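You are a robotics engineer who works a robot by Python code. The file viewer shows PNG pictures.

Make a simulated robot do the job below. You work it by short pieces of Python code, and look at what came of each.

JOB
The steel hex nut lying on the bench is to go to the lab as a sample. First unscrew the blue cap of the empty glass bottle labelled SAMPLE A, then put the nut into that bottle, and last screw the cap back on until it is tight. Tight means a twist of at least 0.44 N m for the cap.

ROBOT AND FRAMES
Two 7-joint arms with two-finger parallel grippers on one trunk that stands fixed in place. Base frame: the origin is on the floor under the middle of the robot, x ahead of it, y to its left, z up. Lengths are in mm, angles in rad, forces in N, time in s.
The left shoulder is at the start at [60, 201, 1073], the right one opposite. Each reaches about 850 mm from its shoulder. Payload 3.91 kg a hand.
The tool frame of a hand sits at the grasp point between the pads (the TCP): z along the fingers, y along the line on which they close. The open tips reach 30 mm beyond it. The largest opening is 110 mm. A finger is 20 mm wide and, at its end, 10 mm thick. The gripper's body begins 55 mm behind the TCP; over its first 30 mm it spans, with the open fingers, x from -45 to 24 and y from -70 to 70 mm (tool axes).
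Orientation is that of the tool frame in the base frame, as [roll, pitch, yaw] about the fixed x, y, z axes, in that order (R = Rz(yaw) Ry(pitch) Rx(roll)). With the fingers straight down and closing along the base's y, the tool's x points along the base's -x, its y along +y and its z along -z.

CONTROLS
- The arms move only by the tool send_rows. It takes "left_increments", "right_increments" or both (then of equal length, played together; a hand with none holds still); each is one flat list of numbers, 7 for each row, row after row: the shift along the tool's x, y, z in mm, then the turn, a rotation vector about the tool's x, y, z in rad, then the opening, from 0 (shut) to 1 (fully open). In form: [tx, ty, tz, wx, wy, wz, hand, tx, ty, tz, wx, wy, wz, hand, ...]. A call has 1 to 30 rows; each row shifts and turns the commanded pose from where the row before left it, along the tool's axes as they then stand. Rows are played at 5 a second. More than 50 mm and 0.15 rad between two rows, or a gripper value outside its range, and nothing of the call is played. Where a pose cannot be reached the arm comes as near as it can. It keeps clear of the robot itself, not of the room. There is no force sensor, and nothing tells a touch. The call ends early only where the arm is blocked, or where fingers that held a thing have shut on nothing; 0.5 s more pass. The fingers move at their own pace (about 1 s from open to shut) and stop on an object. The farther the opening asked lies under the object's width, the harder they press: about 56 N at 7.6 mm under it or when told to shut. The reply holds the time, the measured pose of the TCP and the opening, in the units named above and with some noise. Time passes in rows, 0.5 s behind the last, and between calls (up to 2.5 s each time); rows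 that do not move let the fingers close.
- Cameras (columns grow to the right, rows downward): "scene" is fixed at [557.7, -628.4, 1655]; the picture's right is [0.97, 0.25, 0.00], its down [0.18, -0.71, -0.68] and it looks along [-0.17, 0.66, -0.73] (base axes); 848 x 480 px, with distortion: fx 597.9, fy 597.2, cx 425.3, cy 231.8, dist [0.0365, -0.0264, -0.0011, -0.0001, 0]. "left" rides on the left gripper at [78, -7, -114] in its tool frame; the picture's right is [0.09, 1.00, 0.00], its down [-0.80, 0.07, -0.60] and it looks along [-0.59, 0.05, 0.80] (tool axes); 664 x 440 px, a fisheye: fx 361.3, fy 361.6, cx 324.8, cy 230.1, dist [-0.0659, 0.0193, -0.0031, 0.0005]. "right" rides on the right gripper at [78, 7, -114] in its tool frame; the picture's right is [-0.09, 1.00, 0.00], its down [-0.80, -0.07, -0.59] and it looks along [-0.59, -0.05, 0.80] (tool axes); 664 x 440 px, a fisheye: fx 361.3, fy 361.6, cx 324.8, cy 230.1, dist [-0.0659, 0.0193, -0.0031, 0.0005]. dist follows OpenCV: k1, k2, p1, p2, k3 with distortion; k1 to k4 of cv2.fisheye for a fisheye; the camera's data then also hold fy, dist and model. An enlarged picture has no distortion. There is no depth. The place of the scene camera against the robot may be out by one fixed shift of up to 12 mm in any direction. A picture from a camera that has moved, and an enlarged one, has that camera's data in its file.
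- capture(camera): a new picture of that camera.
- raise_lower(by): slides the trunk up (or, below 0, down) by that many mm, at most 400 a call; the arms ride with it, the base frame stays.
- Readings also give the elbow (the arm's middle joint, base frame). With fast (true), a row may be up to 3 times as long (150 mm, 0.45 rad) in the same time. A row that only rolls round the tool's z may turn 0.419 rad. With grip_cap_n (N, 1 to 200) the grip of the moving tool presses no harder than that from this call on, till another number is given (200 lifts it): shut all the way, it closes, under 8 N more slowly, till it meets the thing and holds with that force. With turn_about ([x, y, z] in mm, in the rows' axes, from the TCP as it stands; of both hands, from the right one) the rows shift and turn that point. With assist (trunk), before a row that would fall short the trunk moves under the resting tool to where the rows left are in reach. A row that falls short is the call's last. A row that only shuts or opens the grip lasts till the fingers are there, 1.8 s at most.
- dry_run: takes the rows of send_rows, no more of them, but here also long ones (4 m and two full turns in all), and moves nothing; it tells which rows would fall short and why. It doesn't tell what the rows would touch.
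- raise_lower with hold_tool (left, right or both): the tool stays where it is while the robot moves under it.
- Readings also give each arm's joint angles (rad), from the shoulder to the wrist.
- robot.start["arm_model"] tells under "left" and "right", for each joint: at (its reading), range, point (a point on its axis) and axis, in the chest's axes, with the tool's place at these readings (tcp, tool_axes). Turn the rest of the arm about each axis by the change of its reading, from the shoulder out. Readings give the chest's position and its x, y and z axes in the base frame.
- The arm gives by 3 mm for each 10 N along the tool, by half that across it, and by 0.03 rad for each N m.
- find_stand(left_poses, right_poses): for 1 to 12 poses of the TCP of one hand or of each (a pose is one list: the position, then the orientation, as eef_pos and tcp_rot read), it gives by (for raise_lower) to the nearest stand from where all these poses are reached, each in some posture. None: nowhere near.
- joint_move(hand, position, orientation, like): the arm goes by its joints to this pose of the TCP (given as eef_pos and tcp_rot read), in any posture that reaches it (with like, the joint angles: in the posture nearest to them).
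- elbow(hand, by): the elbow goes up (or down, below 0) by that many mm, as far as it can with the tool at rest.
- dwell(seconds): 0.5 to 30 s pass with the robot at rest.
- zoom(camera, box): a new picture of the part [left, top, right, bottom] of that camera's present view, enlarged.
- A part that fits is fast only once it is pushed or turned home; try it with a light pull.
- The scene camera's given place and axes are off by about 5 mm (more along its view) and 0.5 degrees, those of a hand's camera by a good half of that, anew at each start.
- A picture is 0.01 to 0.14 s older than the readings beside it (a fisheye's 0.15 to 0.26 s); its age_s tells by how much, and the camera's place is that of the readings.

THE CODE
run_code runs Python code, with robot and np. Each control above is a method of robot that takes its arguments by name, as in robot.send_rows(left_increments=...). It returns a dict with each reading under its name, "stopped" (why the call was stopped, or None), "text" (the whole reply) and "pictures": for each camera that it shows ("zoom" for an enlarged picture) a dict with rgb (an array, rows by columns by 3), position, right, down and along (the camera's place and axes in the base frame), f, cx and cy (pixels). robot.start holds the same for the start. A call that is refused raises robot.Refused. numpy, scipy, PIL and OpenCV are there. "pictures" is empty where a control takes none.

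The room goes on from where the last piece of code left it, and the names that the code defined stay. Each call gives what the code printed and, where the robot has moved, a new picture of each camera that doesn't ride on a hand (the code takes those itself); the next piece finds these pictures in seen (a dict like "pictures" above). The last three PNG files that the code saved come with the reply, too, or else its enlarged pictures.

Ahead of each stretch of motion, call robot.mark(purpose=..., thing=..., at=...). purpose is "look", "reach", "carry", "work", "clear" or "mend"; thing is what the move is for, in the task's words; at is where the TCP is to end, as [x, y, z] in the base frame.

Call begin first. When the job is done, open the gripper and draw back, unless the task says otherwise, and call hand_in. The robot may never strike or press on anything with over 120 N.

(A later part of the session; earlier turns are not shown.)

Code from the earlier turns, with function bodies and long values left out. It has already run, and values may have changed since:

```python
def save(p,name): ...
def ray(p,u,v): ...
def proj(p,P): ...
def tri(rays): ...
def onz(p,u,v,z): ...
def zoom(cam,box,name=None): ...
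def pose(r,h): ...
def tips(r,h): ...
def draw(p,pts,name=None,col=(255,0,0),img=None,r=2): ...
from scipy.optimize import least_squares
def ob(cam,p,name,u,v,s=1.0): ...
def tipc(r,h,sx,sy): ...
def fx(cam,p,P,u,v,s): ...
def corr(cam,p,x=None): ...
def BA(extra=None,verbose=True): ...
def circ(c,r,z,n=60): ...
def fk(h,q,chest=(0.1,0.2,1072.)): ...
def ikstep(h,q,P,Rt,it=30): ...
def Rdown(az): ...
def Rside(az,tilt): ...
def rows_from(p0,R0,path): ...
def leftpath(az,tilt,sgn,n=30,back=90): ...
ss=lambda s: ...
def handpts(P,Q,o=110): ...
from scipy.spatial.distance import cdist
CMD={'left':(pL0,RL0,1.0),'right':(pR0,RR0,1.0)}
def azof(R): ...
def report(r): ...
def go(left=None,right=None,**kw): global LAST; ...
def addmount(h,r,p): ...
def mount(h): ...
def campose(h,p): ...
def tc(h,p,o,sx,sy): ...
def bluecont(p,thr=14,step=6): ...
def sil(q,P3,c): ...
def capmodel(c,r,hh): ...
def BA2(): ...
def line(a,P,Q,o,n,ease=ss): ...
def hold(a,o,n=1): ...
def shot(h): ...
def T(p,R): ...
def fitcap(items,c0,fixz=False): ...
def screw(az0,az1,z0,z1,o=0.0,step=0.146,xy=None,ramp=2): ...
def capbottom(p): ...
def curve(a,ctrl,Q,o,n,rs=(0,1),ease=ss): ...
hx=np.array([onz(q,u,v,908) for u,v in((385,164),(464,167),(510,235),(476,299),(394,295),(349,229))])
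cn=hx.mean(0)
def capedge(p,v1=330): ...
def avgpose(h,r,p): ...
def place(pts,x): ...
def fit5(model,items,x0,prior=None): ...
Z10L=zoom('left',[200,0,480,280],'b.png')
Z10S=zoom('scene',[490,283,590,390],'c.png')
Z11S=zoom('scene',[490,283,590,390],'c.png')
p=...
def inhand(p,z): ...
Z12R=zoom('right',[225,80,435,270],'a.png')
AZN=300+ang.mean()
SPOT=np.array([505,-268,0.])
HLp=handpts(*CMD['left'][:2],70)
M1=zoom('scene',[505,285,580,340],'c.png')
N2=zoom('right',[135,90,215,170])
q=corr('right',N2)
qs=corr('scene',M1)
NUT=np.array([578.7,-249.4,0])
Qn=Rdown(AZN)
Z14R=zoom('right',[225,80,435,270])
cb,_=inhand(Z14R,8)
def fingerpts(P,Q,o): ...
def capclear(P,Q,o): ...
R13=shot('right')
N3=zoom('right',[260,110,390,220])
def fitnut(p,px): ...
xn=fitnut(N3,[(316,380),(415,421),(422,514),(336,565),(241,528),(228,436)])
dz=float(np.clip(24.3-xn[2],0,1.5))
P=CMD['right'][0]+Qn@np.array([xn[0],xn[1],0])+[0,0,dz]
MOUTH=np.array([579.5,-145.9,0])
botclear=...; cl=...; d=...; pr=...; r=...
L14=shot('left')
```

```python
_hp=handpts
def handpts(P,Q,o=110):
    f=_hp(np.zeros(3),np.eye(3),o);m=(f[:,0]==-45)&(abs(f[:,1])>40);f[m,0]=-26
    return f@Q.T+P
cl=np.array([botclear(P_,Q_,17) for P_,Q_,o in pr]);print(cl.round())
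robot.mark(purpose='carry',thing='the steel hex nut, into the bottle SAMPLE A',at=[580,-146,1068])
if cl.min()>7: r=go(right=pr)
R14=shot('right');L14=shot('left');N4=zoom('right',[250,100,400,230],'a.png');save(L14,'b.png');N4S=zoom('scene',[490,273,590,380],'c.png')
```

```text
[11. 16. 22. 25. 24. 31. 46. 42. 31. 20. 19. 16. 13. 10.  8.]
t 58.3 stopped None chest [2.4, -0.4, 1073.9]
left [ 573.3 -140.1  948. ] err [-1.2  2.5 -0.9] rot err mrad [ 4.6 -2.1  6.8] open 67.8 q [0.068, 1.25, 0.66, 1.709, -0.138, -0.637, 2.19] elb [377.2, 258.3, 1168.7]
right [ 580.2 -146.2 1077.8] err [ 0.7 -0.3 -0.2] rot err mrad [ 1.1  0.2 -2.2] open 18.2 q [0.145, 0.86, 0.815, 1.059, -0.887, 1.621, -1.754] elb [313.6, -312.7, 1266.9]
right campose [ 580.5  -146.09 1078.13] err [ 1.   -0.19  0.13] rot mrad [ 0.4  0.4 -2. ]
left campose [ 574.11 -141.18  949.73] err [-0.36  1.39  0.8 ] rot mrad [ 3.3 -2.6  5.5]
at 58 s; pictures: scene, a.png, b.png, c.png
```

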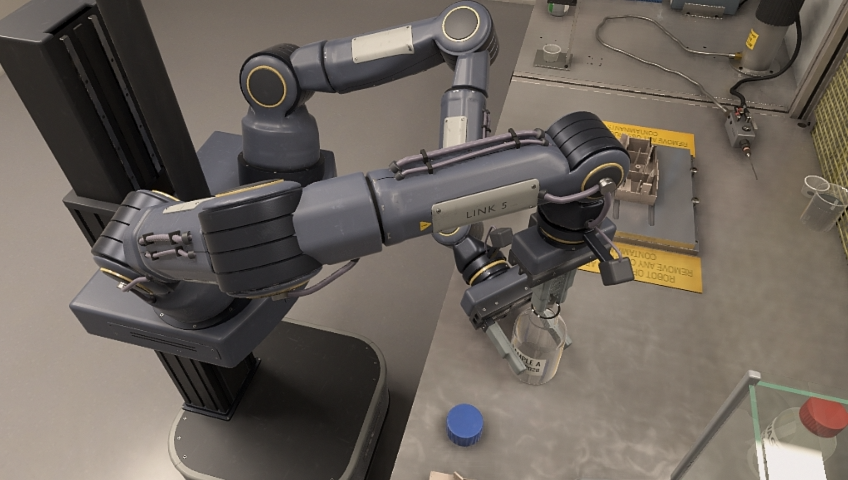

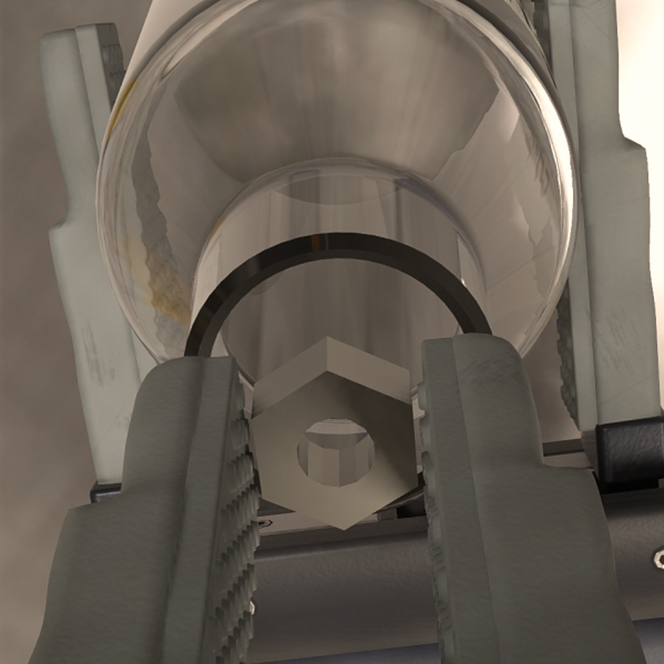

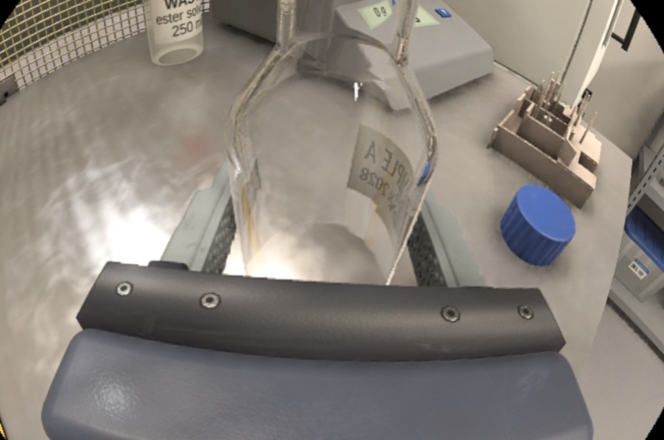

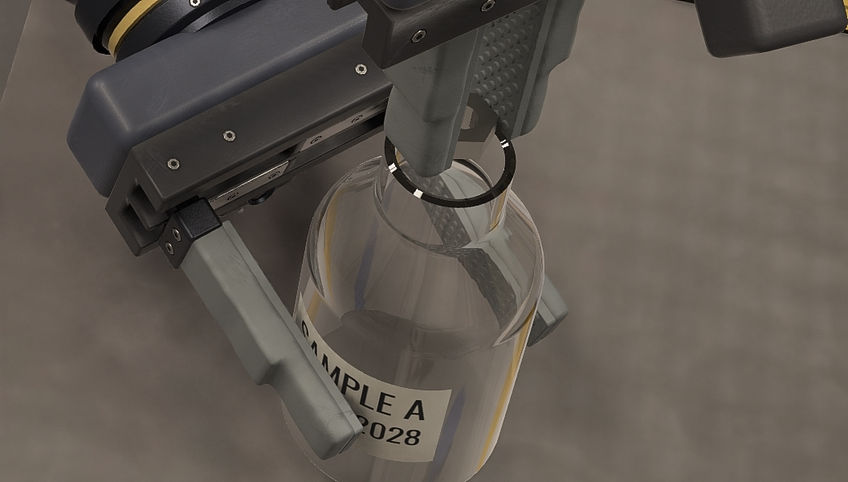

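```python
xn=fitnut(N4,[(328,372),(413,406),(419,486),(344,530),(261,498),(250,419)])
q=corr('right',N4);t,R=campose('right',N4)
po=[(184,354),(207,297),(250,258),(328,232),(400,245),(460,287),(492,333)];pi_=[(211,354),(240,298),(328,258),(400,272),(464,333)]
def f(x): return [np.linalg.norm(onz(q,u,v,x[2])[:2]-x[:2])-rr for px,rr in((po,18.6),(pi_,15.5)) for u,v in px]+[(x[2]-1036)*0.15]
s=least_squares(f,[579.5,-146,1036]);print('mouth',s.x,s.fun.round(2));nutw=t+R@xn[:3];print('nut',nutw)
dxy=s.x[:2]-nutw[:2];gap=t[2]-30-s.x[2];print(dxy,gap)
if np.linalg.norm(dxy)<3.5 and 9<gap<15:
    P=CMD['right'][0]+[dxy[0],dxy[1],-(gap-2.5)]
    pr=line(CMD['right'],P,Qn,0.0,3);pr+=hold(pr[-1],0.0,1)+hold(pr[-1],0.3,1)
    robot.mark(purpose='carry',thing='the steel hex nut, into the bottle SAMPLE A',at=[float(x) for x in P.round()])
    r=go(right=pr)
R15=shot('right');L15=shot('left');N5=zoom('right',[230,50,420,240],'a.png');N5L=zoom('left',[200,0,480,290],'b.png');N5S=zoom('scene',[490,283,590,390],'c.png')
```

```text
nut top in tool [ 0.327 -0.133 22.506 -0.002] 0.6095729114861209
mouth [ 579.22  -144.953 1035.862] [-0.09  0.03 -0.04  0.08 -0.22 -0.37  0.14 -0.05  0.17  0.16 -0.    0.25 -0.02]
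nut [ 580.812 -146.231 1055.623]
[-1.591  1.278] 12.26602979364452
t 60.2 stopped None chest [2.4, -0.4, 1073.9]
left [ 573.3 -140.   948. ] err [-1.2  2.6 -0.9] rot err mrad [ 4.3 -1.8  4.8] open 67.8 q [0.068, 1.25, 0.66, 1.709, -0.138, -0.637, 2.19] elb [377.2, 258.3, 1168.7]
right [ 577.5 -143.6 1068.7] err [-0.4  1.   0.5] rot err mrad [ 1.1  3.2 -2.2] open 33.6 q [0.155, 0.862, 0.812, 1.091, -0.887, 1.597, -1.74] elb [311.7, -314.3, 1270.0]
right campose [ 577.56 -142.76 1068.46] err [-0.35  1.86  0.22] rot mrad [-0.1  3.4 -0.6]
left campose [ 574.06 -141.05  949.65] err [-0.41  1.53  0.73] rot mrad [ 3.3 -2.6  5.3]
at 60 s; pictures: scene, a.png, b.png, c.png
```

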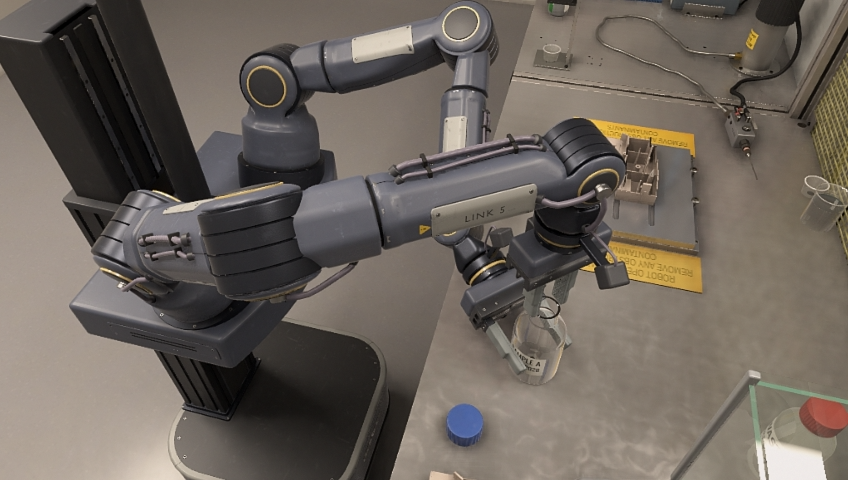

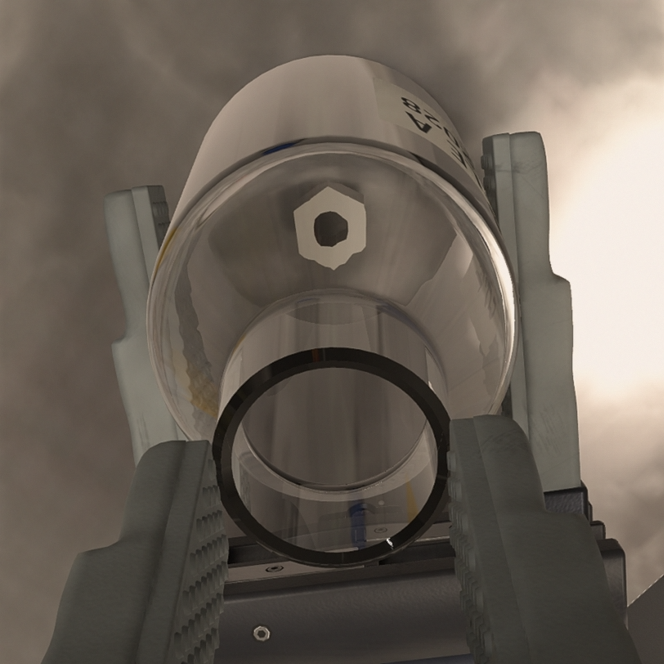

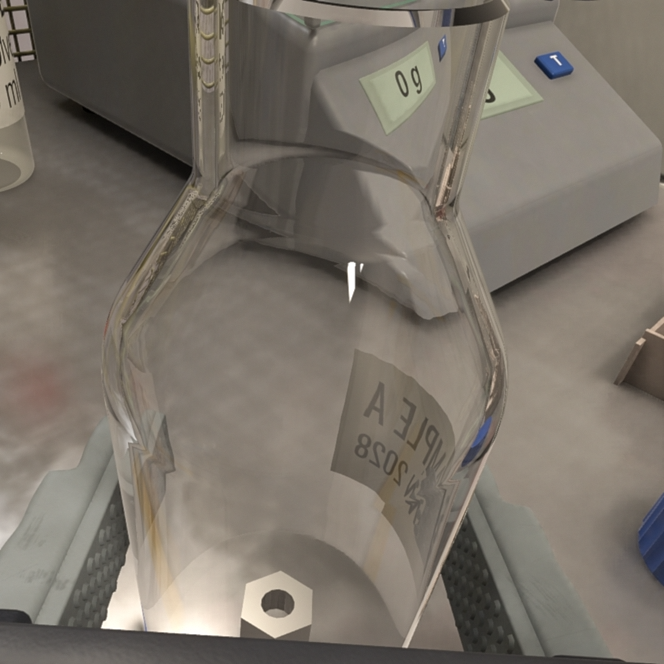

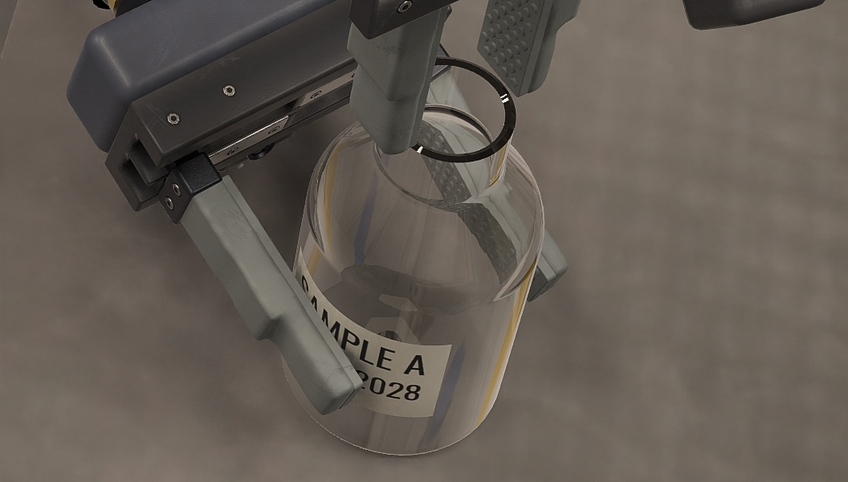

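```python
print(fitcap([('scene',(p:=zoom('scene',[420,390,510,460])),bluecont(p))],cb,True))
P=CMD['right'][0];CP=np.array([505.4,-267.5,0])
pr=curve(CMD['right'],[P+[-4,-12,20],[535,-250,1080],CP+[0,0,1020],CP+[0,0,933.6]],Qn,lambda s:0.3 if s<0.3 else 0.58,16)
print(np.array([botclear(P_,Q_,o*110) for P_,Q_,o in pr]).round(),np.array([cdist(HLp,handpts(P_,Q_,o*110)).min() for P_,Q_,o in pr]).round(),np.array([capclear(P_,Q_,o*110) for P_,Q_,o in pr]).round())
d=robot.dry_run(right_increments=rows_from(*CMD['right'][:2],pr));print(d['text'])
robot.mark(purpose='reach',thing='the blue cap on the bench',at=[505,-268,934])
if 'every row' in d['text']: r=go(right=pr,grip_cap_n=200)
R16=shot('right');Z15R=zoom('right',[225,80,435,270],'a.png');c,ih=inhand(Z15R,7)
```

```text
(array([ 506.319, -269.52 ,  926.684]), np.float64(0.9258485746870058))
[ 1.  7. 12. 17. 18. 17. 33. 52. 58. 44. 47. 48. 46. 39. 34. 33.] [62. 65. 70. 78. 86. 90. 92. 81. 65. 52. 45. 39. 40. 39. 38. 35.] [115. 121. 126. 129. 129. 127. 120. 105.  84.  61.  39.  19.   8.   8.   8.   8.]
every row is in reach
t 63.8 stopped None chest [2.4, -0.1, 1072.7]
left [ 573.3 -140.   948. ] err [-1.2  2.6 -0.9] rot err mrad [ 4.6 -2.1  6.8] open 67.8 q [0.068, 1.246, 0.66, 1.71, -0.136, -0.635, 2.19] elb [381.2, 258.7, 1165.4]
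right [ 505.2 -268.7  932.9] err [-0.2 -1.2 -0.7] rot err mrad [ 2.6  1.6 -2.2] open 63.6 q [0.606, 0.763, 0.782, 1.599, -0.955, 1.185, -1.803] elb [251.6, -410.2, 1260.0]
right campose [ 505.92 -268.17  932.98] err [ 0.52 -0.67 -0.62] rot mrad [ 2.2  3.1 -1.5]
cap [ 505.9   -267.815  926.203] 0.7852212587910117 in tool [-0.251 -0.237  6.779]
at 64 s; pictures: scene, a.png
```

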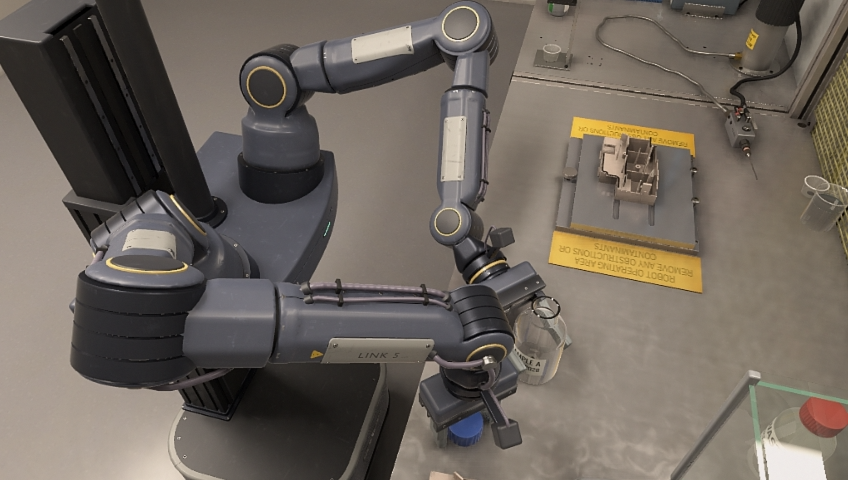

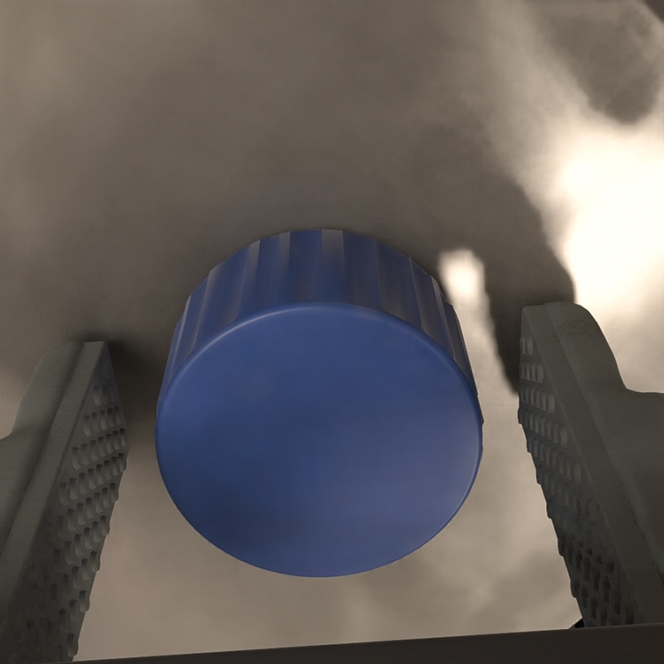

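```python
MOUTH=np.array([579.4,-145.6,0]);P=CMD['right'][0]
pr=hold(CMD['right'],0.0,1)+curve(CMD['right'],[P+[0,0,90],[535,-250,1085],MOUTH+[-5,-18,1094],MOUTH+[0,0,1074]],Rdown(375),0.0,17,rs=(0.15,1))
def capbot(P): return max(np.linalg.norm(P[:2]-MOUTH[:2])-23.6-np.interp(P[2]-32,[990,1018],[35,19]),P[2]-32-1036)
print(np.array([min(capbot(P_),botclear(P_,Q_,47)) for P_,Q_,o in pr]).round(),np.array([cdist(HLp,handpts(P_,Q_,47)).min() for P_,Q_,o in pr]).round())
d=robot.dry_run(right_increments=rows_from(*CMD['right'][:2],pr));print(d['text'])
robot.mark(purpose='carry',thing='the blue cap, back onto the bottle',at=[579,-146,1054])
if 'every row' in d['text']: r=go(right=pr)
R17=shot('right');Z16R=zoom('right',[225,80,435,270]);c,ih=inhand(Z16R,7)
Z16S=zoom('scene',[490,273,590,380]);Z16L=zoom('left',[200,0,480,280],'b.png')
save(np.hstack([Z12R['rgb'],Z16R['rgb']]),'a.png');draw(corr('scene',Z16S),np.vstack([circ(MOUTH,18.6,1036),circ(MOUTH,23.5,c[2]-25)]),'c.png',r=.8);
```

```text
[33. 34. 38. 45. 49. 49. 48. 51. 68. 53. 37. 22. 22. 20. 16. 11.  6.  4.] [35. 38. 45. 47. 46. 50. 55. 66. 79. 88. 84. 71. 60. 54. 49. 40. 36. 35.]
every row is in reach
t 68.4 stopped None chest [2.8, 0.2, 1072.9]
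left [ 573.3 -140.   948. ] err [-1.2  2.6 -0.9] rot err mrad [ 4.3 -1.8  5.8] open 67.8 q [0.068, 1.248, 0.66, 1.71, -0.136, -0.637, 2.19] elb [381.2, 258.7, 1165.4]
right [ 579.9 -146.2 1072.1] err [ 0.5 -0.6 -1.9] rot err mrad [ 3.  -1.3  2.2] open 45.8 q [0.213, 0.915, 0.979, 1.08, -1.009, 1.665, -2.791] elb [319.9, -324.8, 1248.0]
right campose [ 579.36 -146.16 1072.19] err [-0.04 -0.56 -1.81] rot mrad [ 3.8 -3.2  2. ]
cap [ 579.727 -145.622 1066.22 ] 0.591122010526405 in tool [ 0.47  -0.406  5.969]
at 68 s; pictures: scene, b.png, a.png, c.png
```

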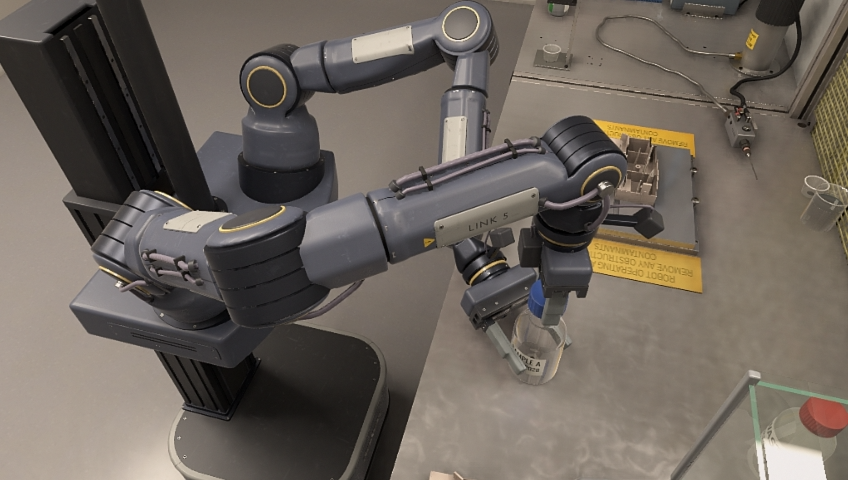

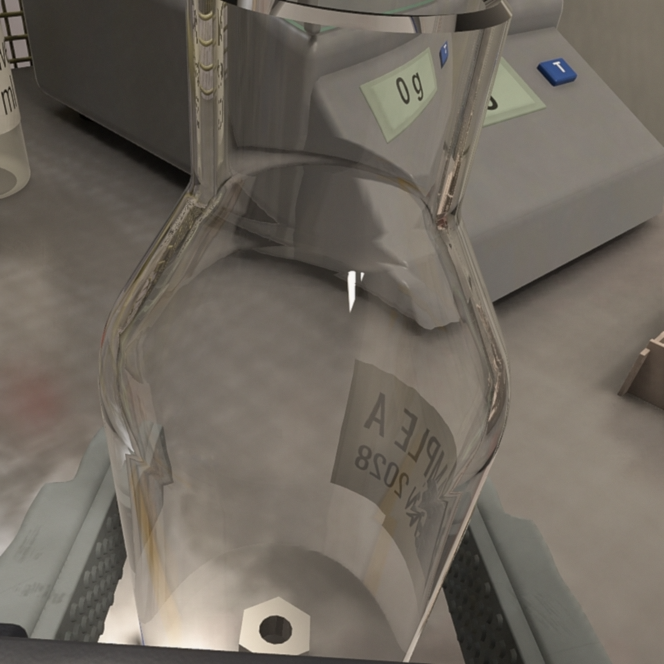

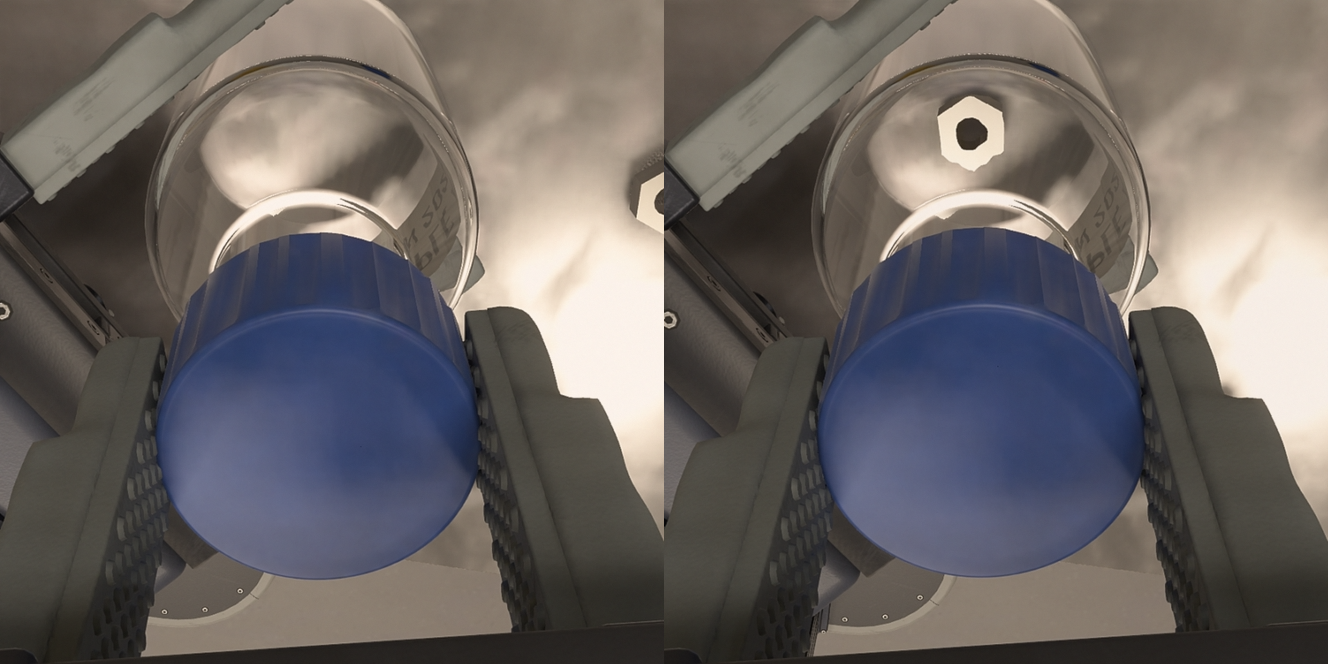

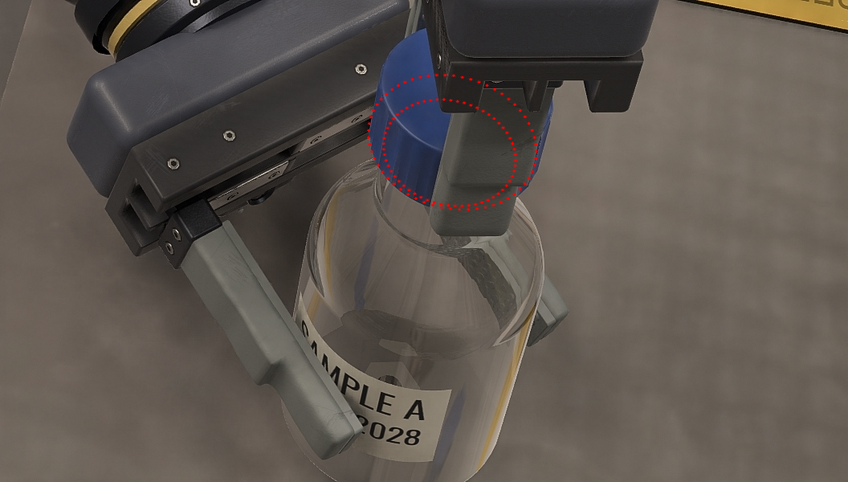

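```python
MOUTH=np.array([579.1,-145.7,0])
robot.mark(purpose='carry',thing='the blue cap, set level on the neck',at=[579,-146,1053])
r=go(right=line(CMD['right'],MOUTH+[0,0,1052.8],Rdown(375),0.0,8))
R18=shot('right');L18=shot('left');Z17R=zoom('right',[225,80,435,270],'a.png');c,ih=inhand(Z17R,7)
Z17L=zoom('left',[200,0,480,280]);save(np.hstack([Z10L['rgb'],Z17L['rgb']]),'b.png')
for p in(Z10L,Z17L):print(capbottom(p))
```

```text
t 70.1 stopped None chest [2.7, 0.2, 1072.9]
left [ 573.3 -140.   948.1] err [-1.2  2.6 -0.8] rot err mrad [ 5.6 -4.6  4.5] open 67.8 q [0.066, 1.246, 0.658, 1.71, -0.134, -0.639, 2.187] elb [379.2, 258.2, 1168.1]
right [ 578.3 -146.4 1053.2] err [-0.8 -0.7  0.4] rot err mrad [-0.1 -1.1  2.2] open 45.8 q [0.232, 0.927, 0.969, 1.122, -1.014, 1.625, -2.777] elb [321.6, -330.6, 1240.6]
right campose [ 578.96 -146.45 1052.57] err [-0.14 -0.75 -0.23] rot mrad [1.9 1.  2.9]
left campose [ 573.85 -140.89  948.5 ] err [-0.62  1.69 -0.43] rot mrad [ 6.1 -3.5  4.1]
cap [ 579.248 -145.983 1046.524] 0.6306606037474012 in tool [ 0.4   -0.36   6.043]
[185, 204, 215, 220, 220, 213, 187]
[None, None, 182, 190, 191, 187, 171]
at 70 s; pictures: scene, a.png, b.png
```

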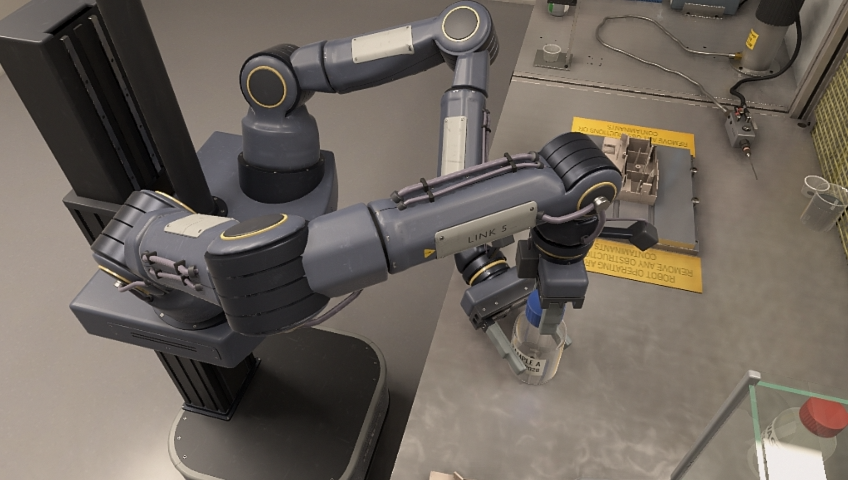

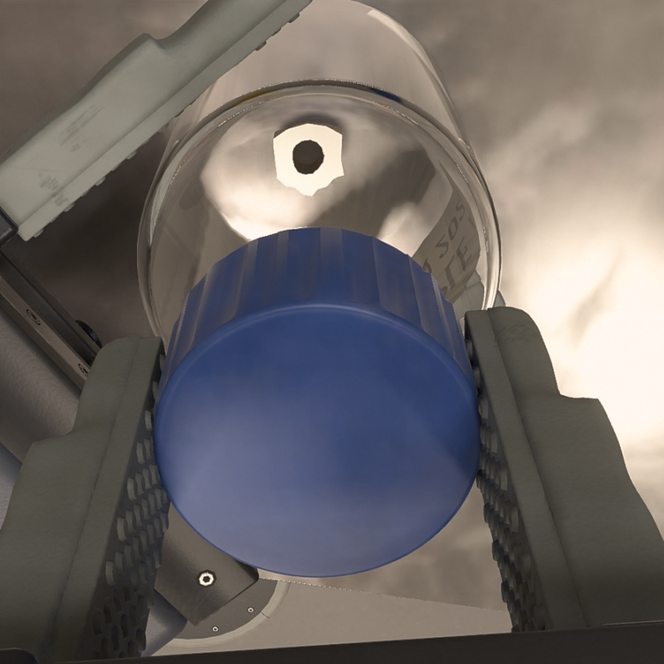

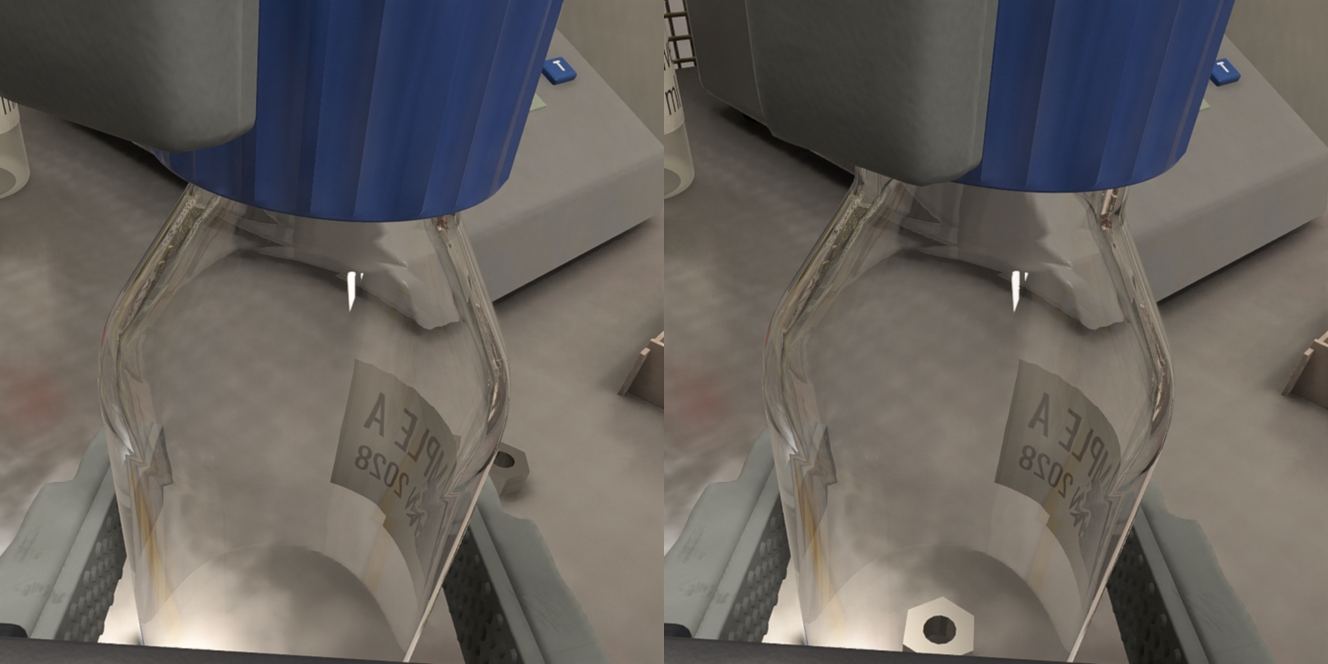

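```python
print(r['text'])
a=robot.zoom(camera='left',box=[200,0,480,280]);print(a['text'],a['pictures']['zoom']['age_s']);Z18L=a['pictures']['zoom'];print(capbottom(Z18L))
Z18S=zoom('scene',[490,283,590,390]);save(np.hstack([Z10S['rgb'][:,250:600],Z11S['rgb'][:,250:600],Z18S['rgb'][:,250:600]]),'a.png')
for p in (Z10S,Z11S,Z18S):
    m=(p['rgb'][...,2].astype(int)-p['rgb'][...,0])>12
    print([int(np.nonzero(m[:260,u])[0].max()) for u in (380,395,410,422)],[int(np.nonzero(m[v,:])[0].min()) for v in (90,110)])
```

```text
clock: 70.1
left_eef_pos: [573.3, -140.0, 948.1]
left_tcp_rot: [-3.102, -1.325, -0.819]
left_opening: 67.8
left_joint angles: [0.066, 1.246, 0.658, 1.71, -0.134, -0.639, 2.187]
left_elbow: [379.2, 258.2, 1168.1]
right_eef_pos: [578.3, -146.4, 1053.2]
right_tcp_rot: [-3.142, -0.001, 0.264]
right_opening: 45.8
right_joint angles: [0.232, 0.927, 0.969, 1.122, -1.014, 1.625, -2.777]
right_elbow: [321.6, -330.6, 1240.6]
right joints allow a turn about the tool's z of: [6.283, -0.175]
trunk travel left (down, up): [-517.0, 73.0]
chest position: [2.7, 0.2, 1072.9]
chest axes: [[1.0, 0.0, -0.0026], [0.0, 1.0, 0.0004], [0.0026, -0.0004, 1.0]]
1.81 times; it has an f, cx and cy of its own 0.223
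[None, None, 182, 190, 191, 187, 171]
[176, 189, 198, 202] [367, 364]
[158, 171, 180, 184] [366, 363]
[178, 190, 199, 178] [365, 362]
at 70 s; pictures: a.png
```

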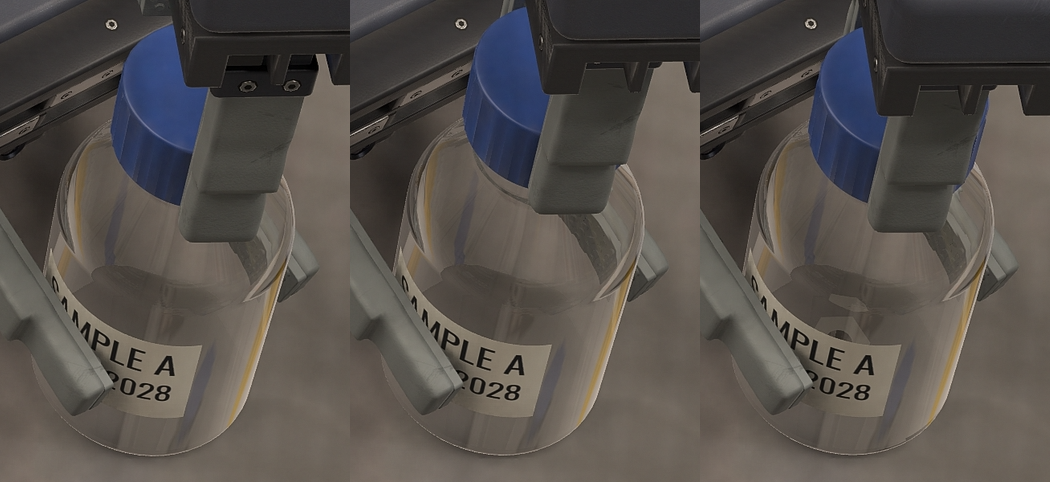

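```python
robot.mark(purpose='work',thing='screw the blue cap on',at=[579,-146,1048])
r=go(right=screw(375,353,1052.2,1051.8,xy=MOUTH,step=0.12,ramp=1))
R19=shot('right');L19=shot('left');Z19R=zoom('right',[225,80,435,270]);c,ih=inhand(Z19R,7)
Z19L=zoom('left',[200,0,480,280],'b.png');print(capbottom(Z19L));save(np.hstack([Z17R['rgb'],Z19R['rgb']]),'a.png')
```

```text
t 71.5 stopped None chest [2.5, 0.1, 1073.0]
left [ 573.5 -139.8  948. ] err [-1.   2.8 -0.9] rot err mrad [ 1.9 -2.1  5. ] open 67.8 q [0.07, 1.248, 0.661, 1.709, -0.138, -0.634, 2.19] elb [381.6, 258.0, 1164.4]
right [ 579.  -146.2 1052.3] err [-0.1 -0.5  0.5] rot err mrad [-2.1  4.3  0.2] open 45.8 q [0.204, 0.908, 0.901, 1.114, -0.967, 1.604, -2.409] elb [322.8, -325.7, 1249.3]
right campose [ 578.93 -144.93 1052.64] err [-0.17  0.77  0.84] rot mrad [-2.2  3.6 -2.3]
left campose [ 574.07 -140.34  948.6 ] err [-0.41  2.23 -0.32] rot mrad [ 3.4 -1.1  4.2]
cap [ 579.338 -144.609 1046.739] 0.6584410690005882 in tool [ 0.38  -0.381  5.899]
[None, 205, 216, 222, 222, 215, 192]
at 72 s; pictures: scene, b.png, a.png
```

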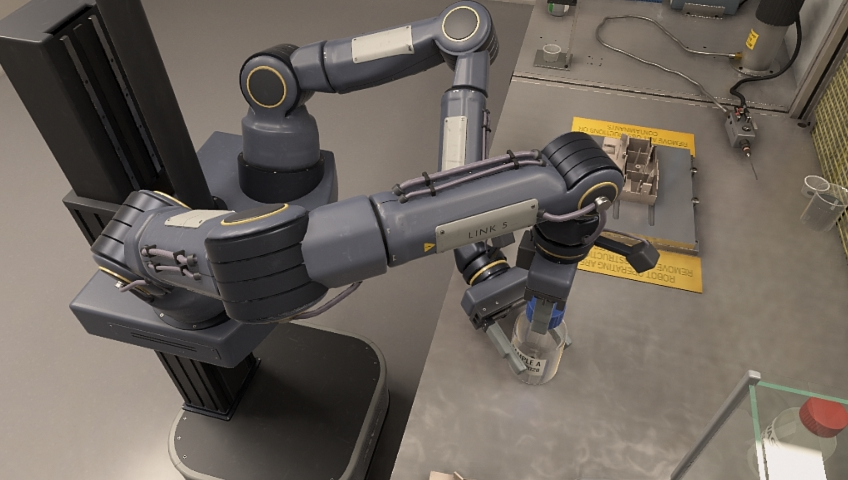

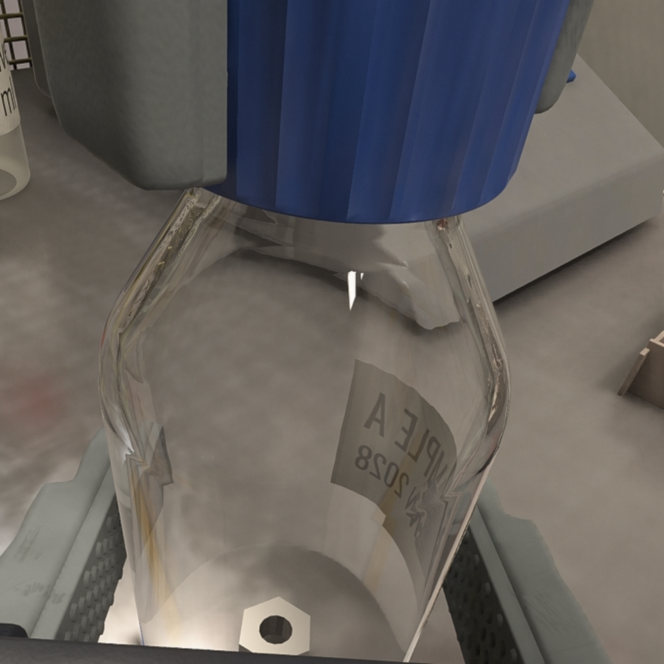

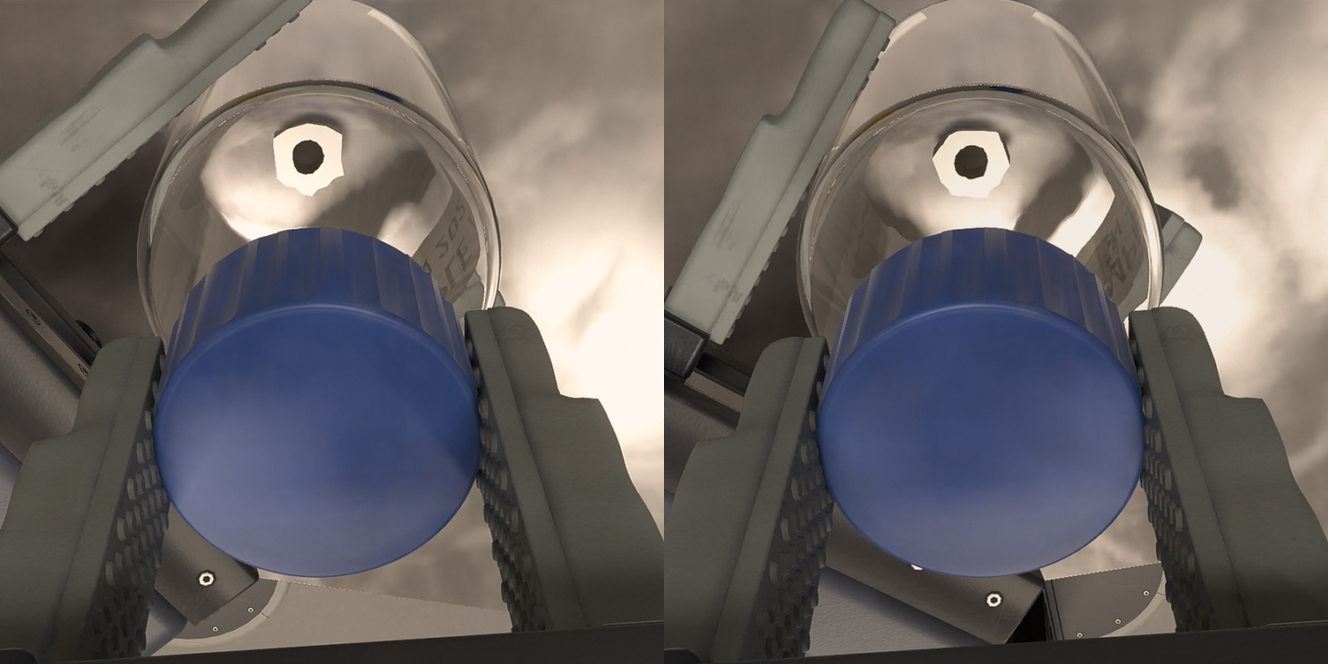

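```python
pr=screw(353,120,1052.0,1049.4,xy=MOUTH);print(len(pr))
robot.mark(purpose='work',thing='screw the blue cap on',at=[579,-146,1049])
r=go(right=pr)
R20=shot('right');L20=shot('left');Z20R=zoom('right',[225,80,435,270]);c,ih=inhand(Z20R,7)
Z20L=zoom('left',[200,0,480,280],'b.png');print(capbottom(Z20L));save(np.hstack([Z19R['rgb'],Z20R['rgb']]),'a.png')
```

```text
30
t 77.8 stopped None chest [2.4, 0.4, 1072.8]
left [ 573.  -140.1  949.6] err [-1.5  2.5  0.7] rot err mrad [ 4.7 -0.8 -0.1] open 67.8 q [0.07, 1.248, 0.661, 1.71, -0.14, -0.635, 2.19] elb [381.6, 258.0, 1164.4]
right [ 579.  -146.1 1049.9] err [-0.1 -0.4  0.5] rot err mrad [-2.2 -4.3  4.6] open 45.8 q [-0.082, 0.761, 0.264, 1.127, -0.529, 1.398, 1.452] elb [291.2, -267.1, 1306.4]
right campose [ 581.03 -145.28 1051.06] err [1.93 0.42 1.66] rot mrad [-1.4 -2.9  4.2]
left campose [ 572.87 -140.68  948.91] err [-1.61  1.9  -0.01] rot mrad [ 3.5 -0.8  3. ]
cap [ 580.639 -145.33  1044.911] 1.6513327890388467 in tool [ 0.172 -0.377  6.146]
[207, 227, 240, 245, 245, 236, 195]
at 78 s; pictures: scene, b.png, a.png
```

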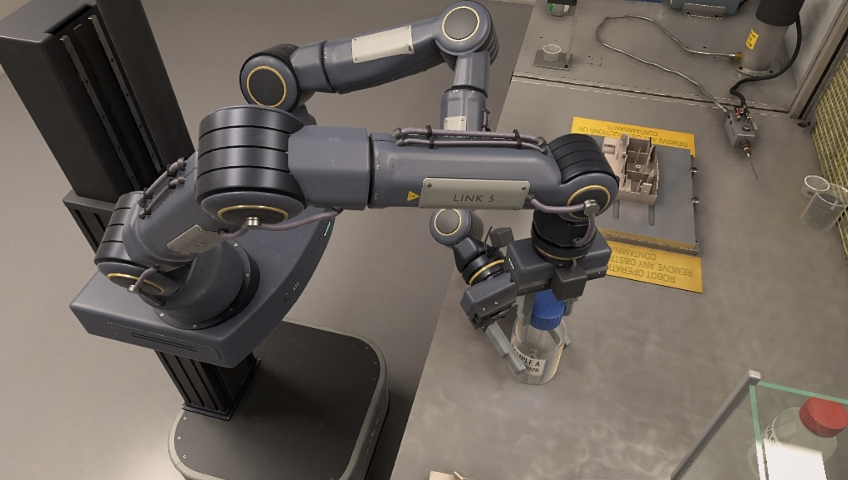

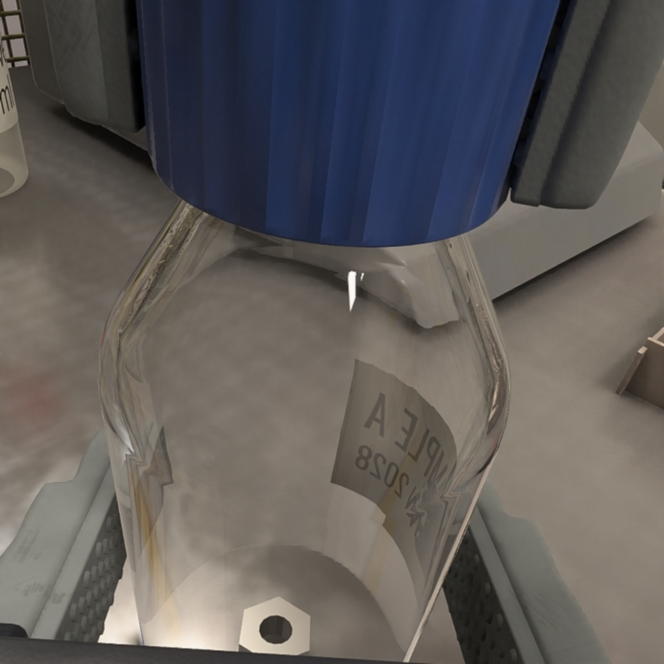

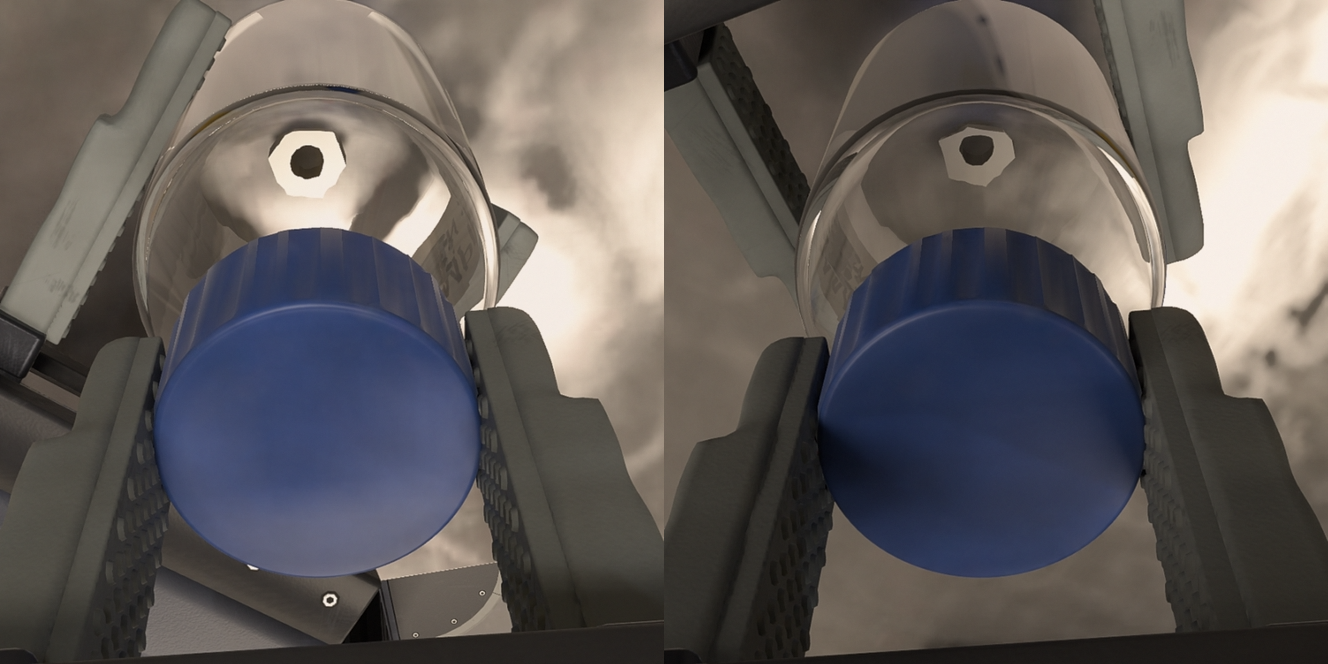

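```python
pr=hold(CMD['right'],0.6,1)+screw(120,335,1049.4,1049.4,0.6,step=0.38,xy=MOUTH)
robot.mark(purpose='work',thing='wind the wrist back for a new grip on the blue cap',at=[579,-146,1049])
r=go(right=pr)
pr=hold(CMD['right'],0.0,1)+screw(335,175,1049.4,1047.7,xy=MOUTH)
robot.mark(purpose='work',thing='screw the blue cap on',at=[579,-146,1048])
r=go(right=pr)
R21=shot('right');L21=shot('left');Z21R=zoom('right',[225,80,435,270],'a.png');c,ih=inhand(Z21R,7)
Z21L=zoom('left',[200,0,480,280],'b.png');print(capbottom(Z21L))
```

```text
t 81.2 stopped None chest [2.1, -1.1, 1072.1]
left [ 573.5 -139.8  949.9] err [-1.   2.8  1. ] rot err mrad [ 4.7 -0.7  4.9] open 67.8 q [0.068, 1.248, 0.66, 1.709, -0.136, -0.635, 2.189] elb [379.3, 258.0, 1166.9]
right [ 578.7 -146.5 1049.6] err [-0.4 -0.8  0.2] rot err mrad [ 2.4 -3.3  0.3] open 65.7 q [0.202, 0.895, 0.871, 1.129, -0.944, 1.574, -2.103] elb [321.7, -325.7, 1254.6]
t 86.8 stopped None chest [1.6, 0.0, 1072.5]
left [ 571.3 -140.5  948.8] err [-3.2  2.1 -0.1] rot err mrad [ 2.6 -7.3 -3.5] open 67.8 q [0.073, 1.25, 0.665, 1.71, -0.152, -0.63, 2.19] elb [380.9, 256.9, 1165.6]
right [ 578.8 -147.1 1048.6] err [-0.3 -1.4  0.9] rot err mrad [-7.2 -7.4  9.6] open 45.6 q [-0.002, 0.778, 0.415, 1.136, -0.635, 1.426, 0.543] elb [298.6, -284.3, 1298.6]
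right campose [ 579.53 -145.51 1047.74] err [0.43 0.19 0.04] rot mrad [-3.8 -6.5 10.1]
left campose [ 572.82 -140.09  947.91] err [-1.65  2.49 -1.01] rot mrad [ 2.2 -7.2 -6.3]
cap [ 579.051 -145.727 1042.023] 0.6133901451273118 in tool [ 0.499 -0.232  5.716]
[None, 244, 256, 261, 260, 250, 214]
at 87 s; pictures: scene, a.png, b.png
```

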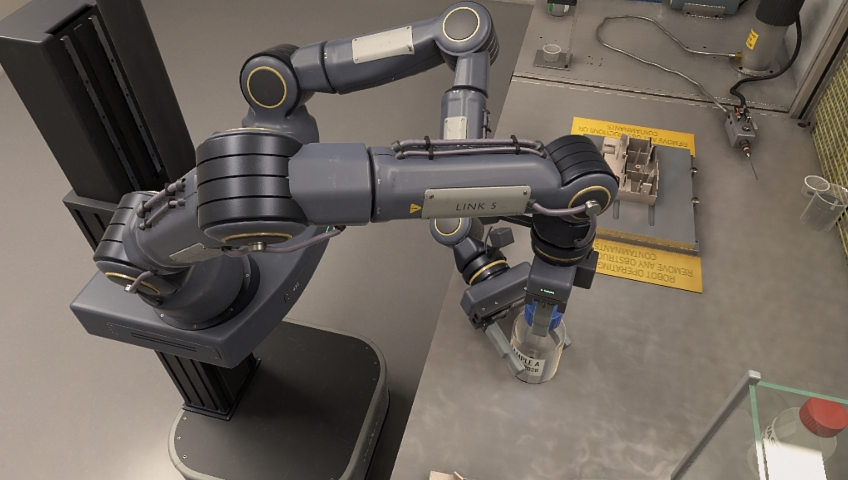

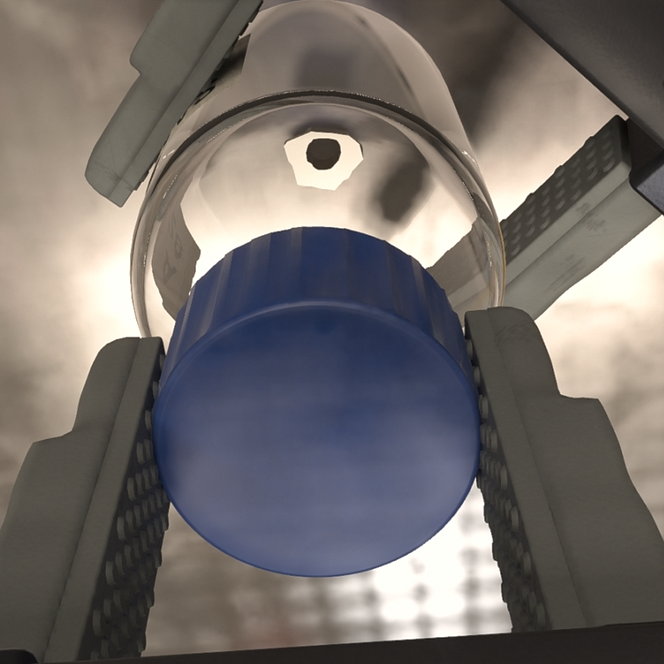

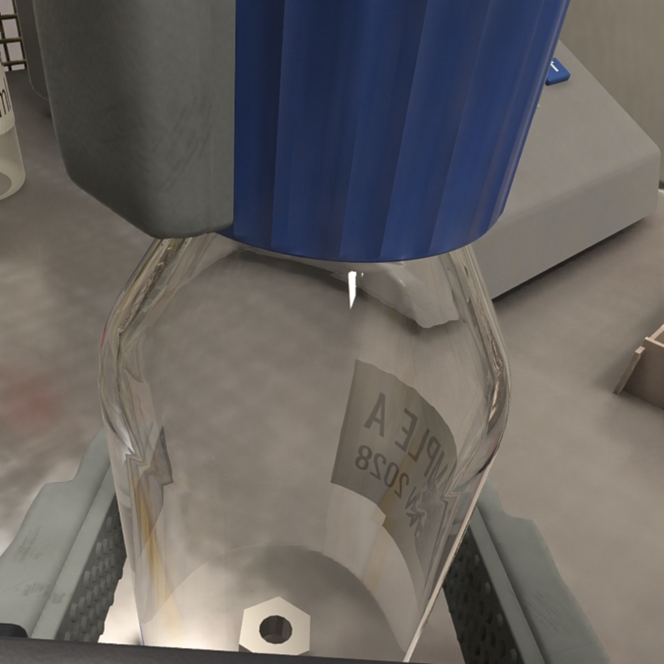

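```python
robot.mark(purpose='work',thing='tighten the blue cap',at=[579,-146,1048])
pr=screw(175,162,1047.7,1047.55,xy=MOUTH,step=0.06,ramp=0);pr+=hold(pr[-1],0.0,1)
r=go(right=pr)
R22=shot('right');L22=shot('left');Z22R=zoom('right',[225,80,435,270]);c,ih=inhand(Z22R,7)
Z22L=zoom('left',[200,0,480,280]);print(capbottom(Z22L))
save(np.hstack([Z21R['rgb'],Z22R['rgb']]),'a.png');save(np.hstack([Z21L['rgb'],Z22L['rgb']]),'b.png')
```

```text
t 87.9 stopped None chest [1.5, 0.0, 1072.5]
left [ 571.2 -140.7  948.7] err [-3.3  1.9 -0.2] rot err mrad [  5.2  -1.3 -15.2] open 67.8 q [0.077, 1.248, 0.667, 1.707, -0.155, -0.609, 2.194] elb [380.4, 262.1, 1164.5]
right [ 578.7 -147.3 1048.1] err [-0.4 -1.6  0.5] rot err mrad [-1.5  0.5 21.6] open 45.6 q [-0.023, 0.777, 0.372, 1.127, -0.6, 1.422, 0.738] elb [296.4, -278.9, 1300.5]
right campose [ 580.59 -145.84 1047.67] err [ 1.49 -0.14  0.12] rot mrad [-1.7  1.1 20.8]
left campose [ 572.83 -140.17  948.69] err [-1.64  2.41 -0.23] rot mrad [  4.5  -1.1 -14.9]
cap [ 579.903 -145.845 1041.984] 0.7039114949016358 in tool [ 0.649 -0.197  5.683]
[224, 246, 258, 263, 262, 252, 211]
at 88 s; pictures: scene, a.png, b.png
```

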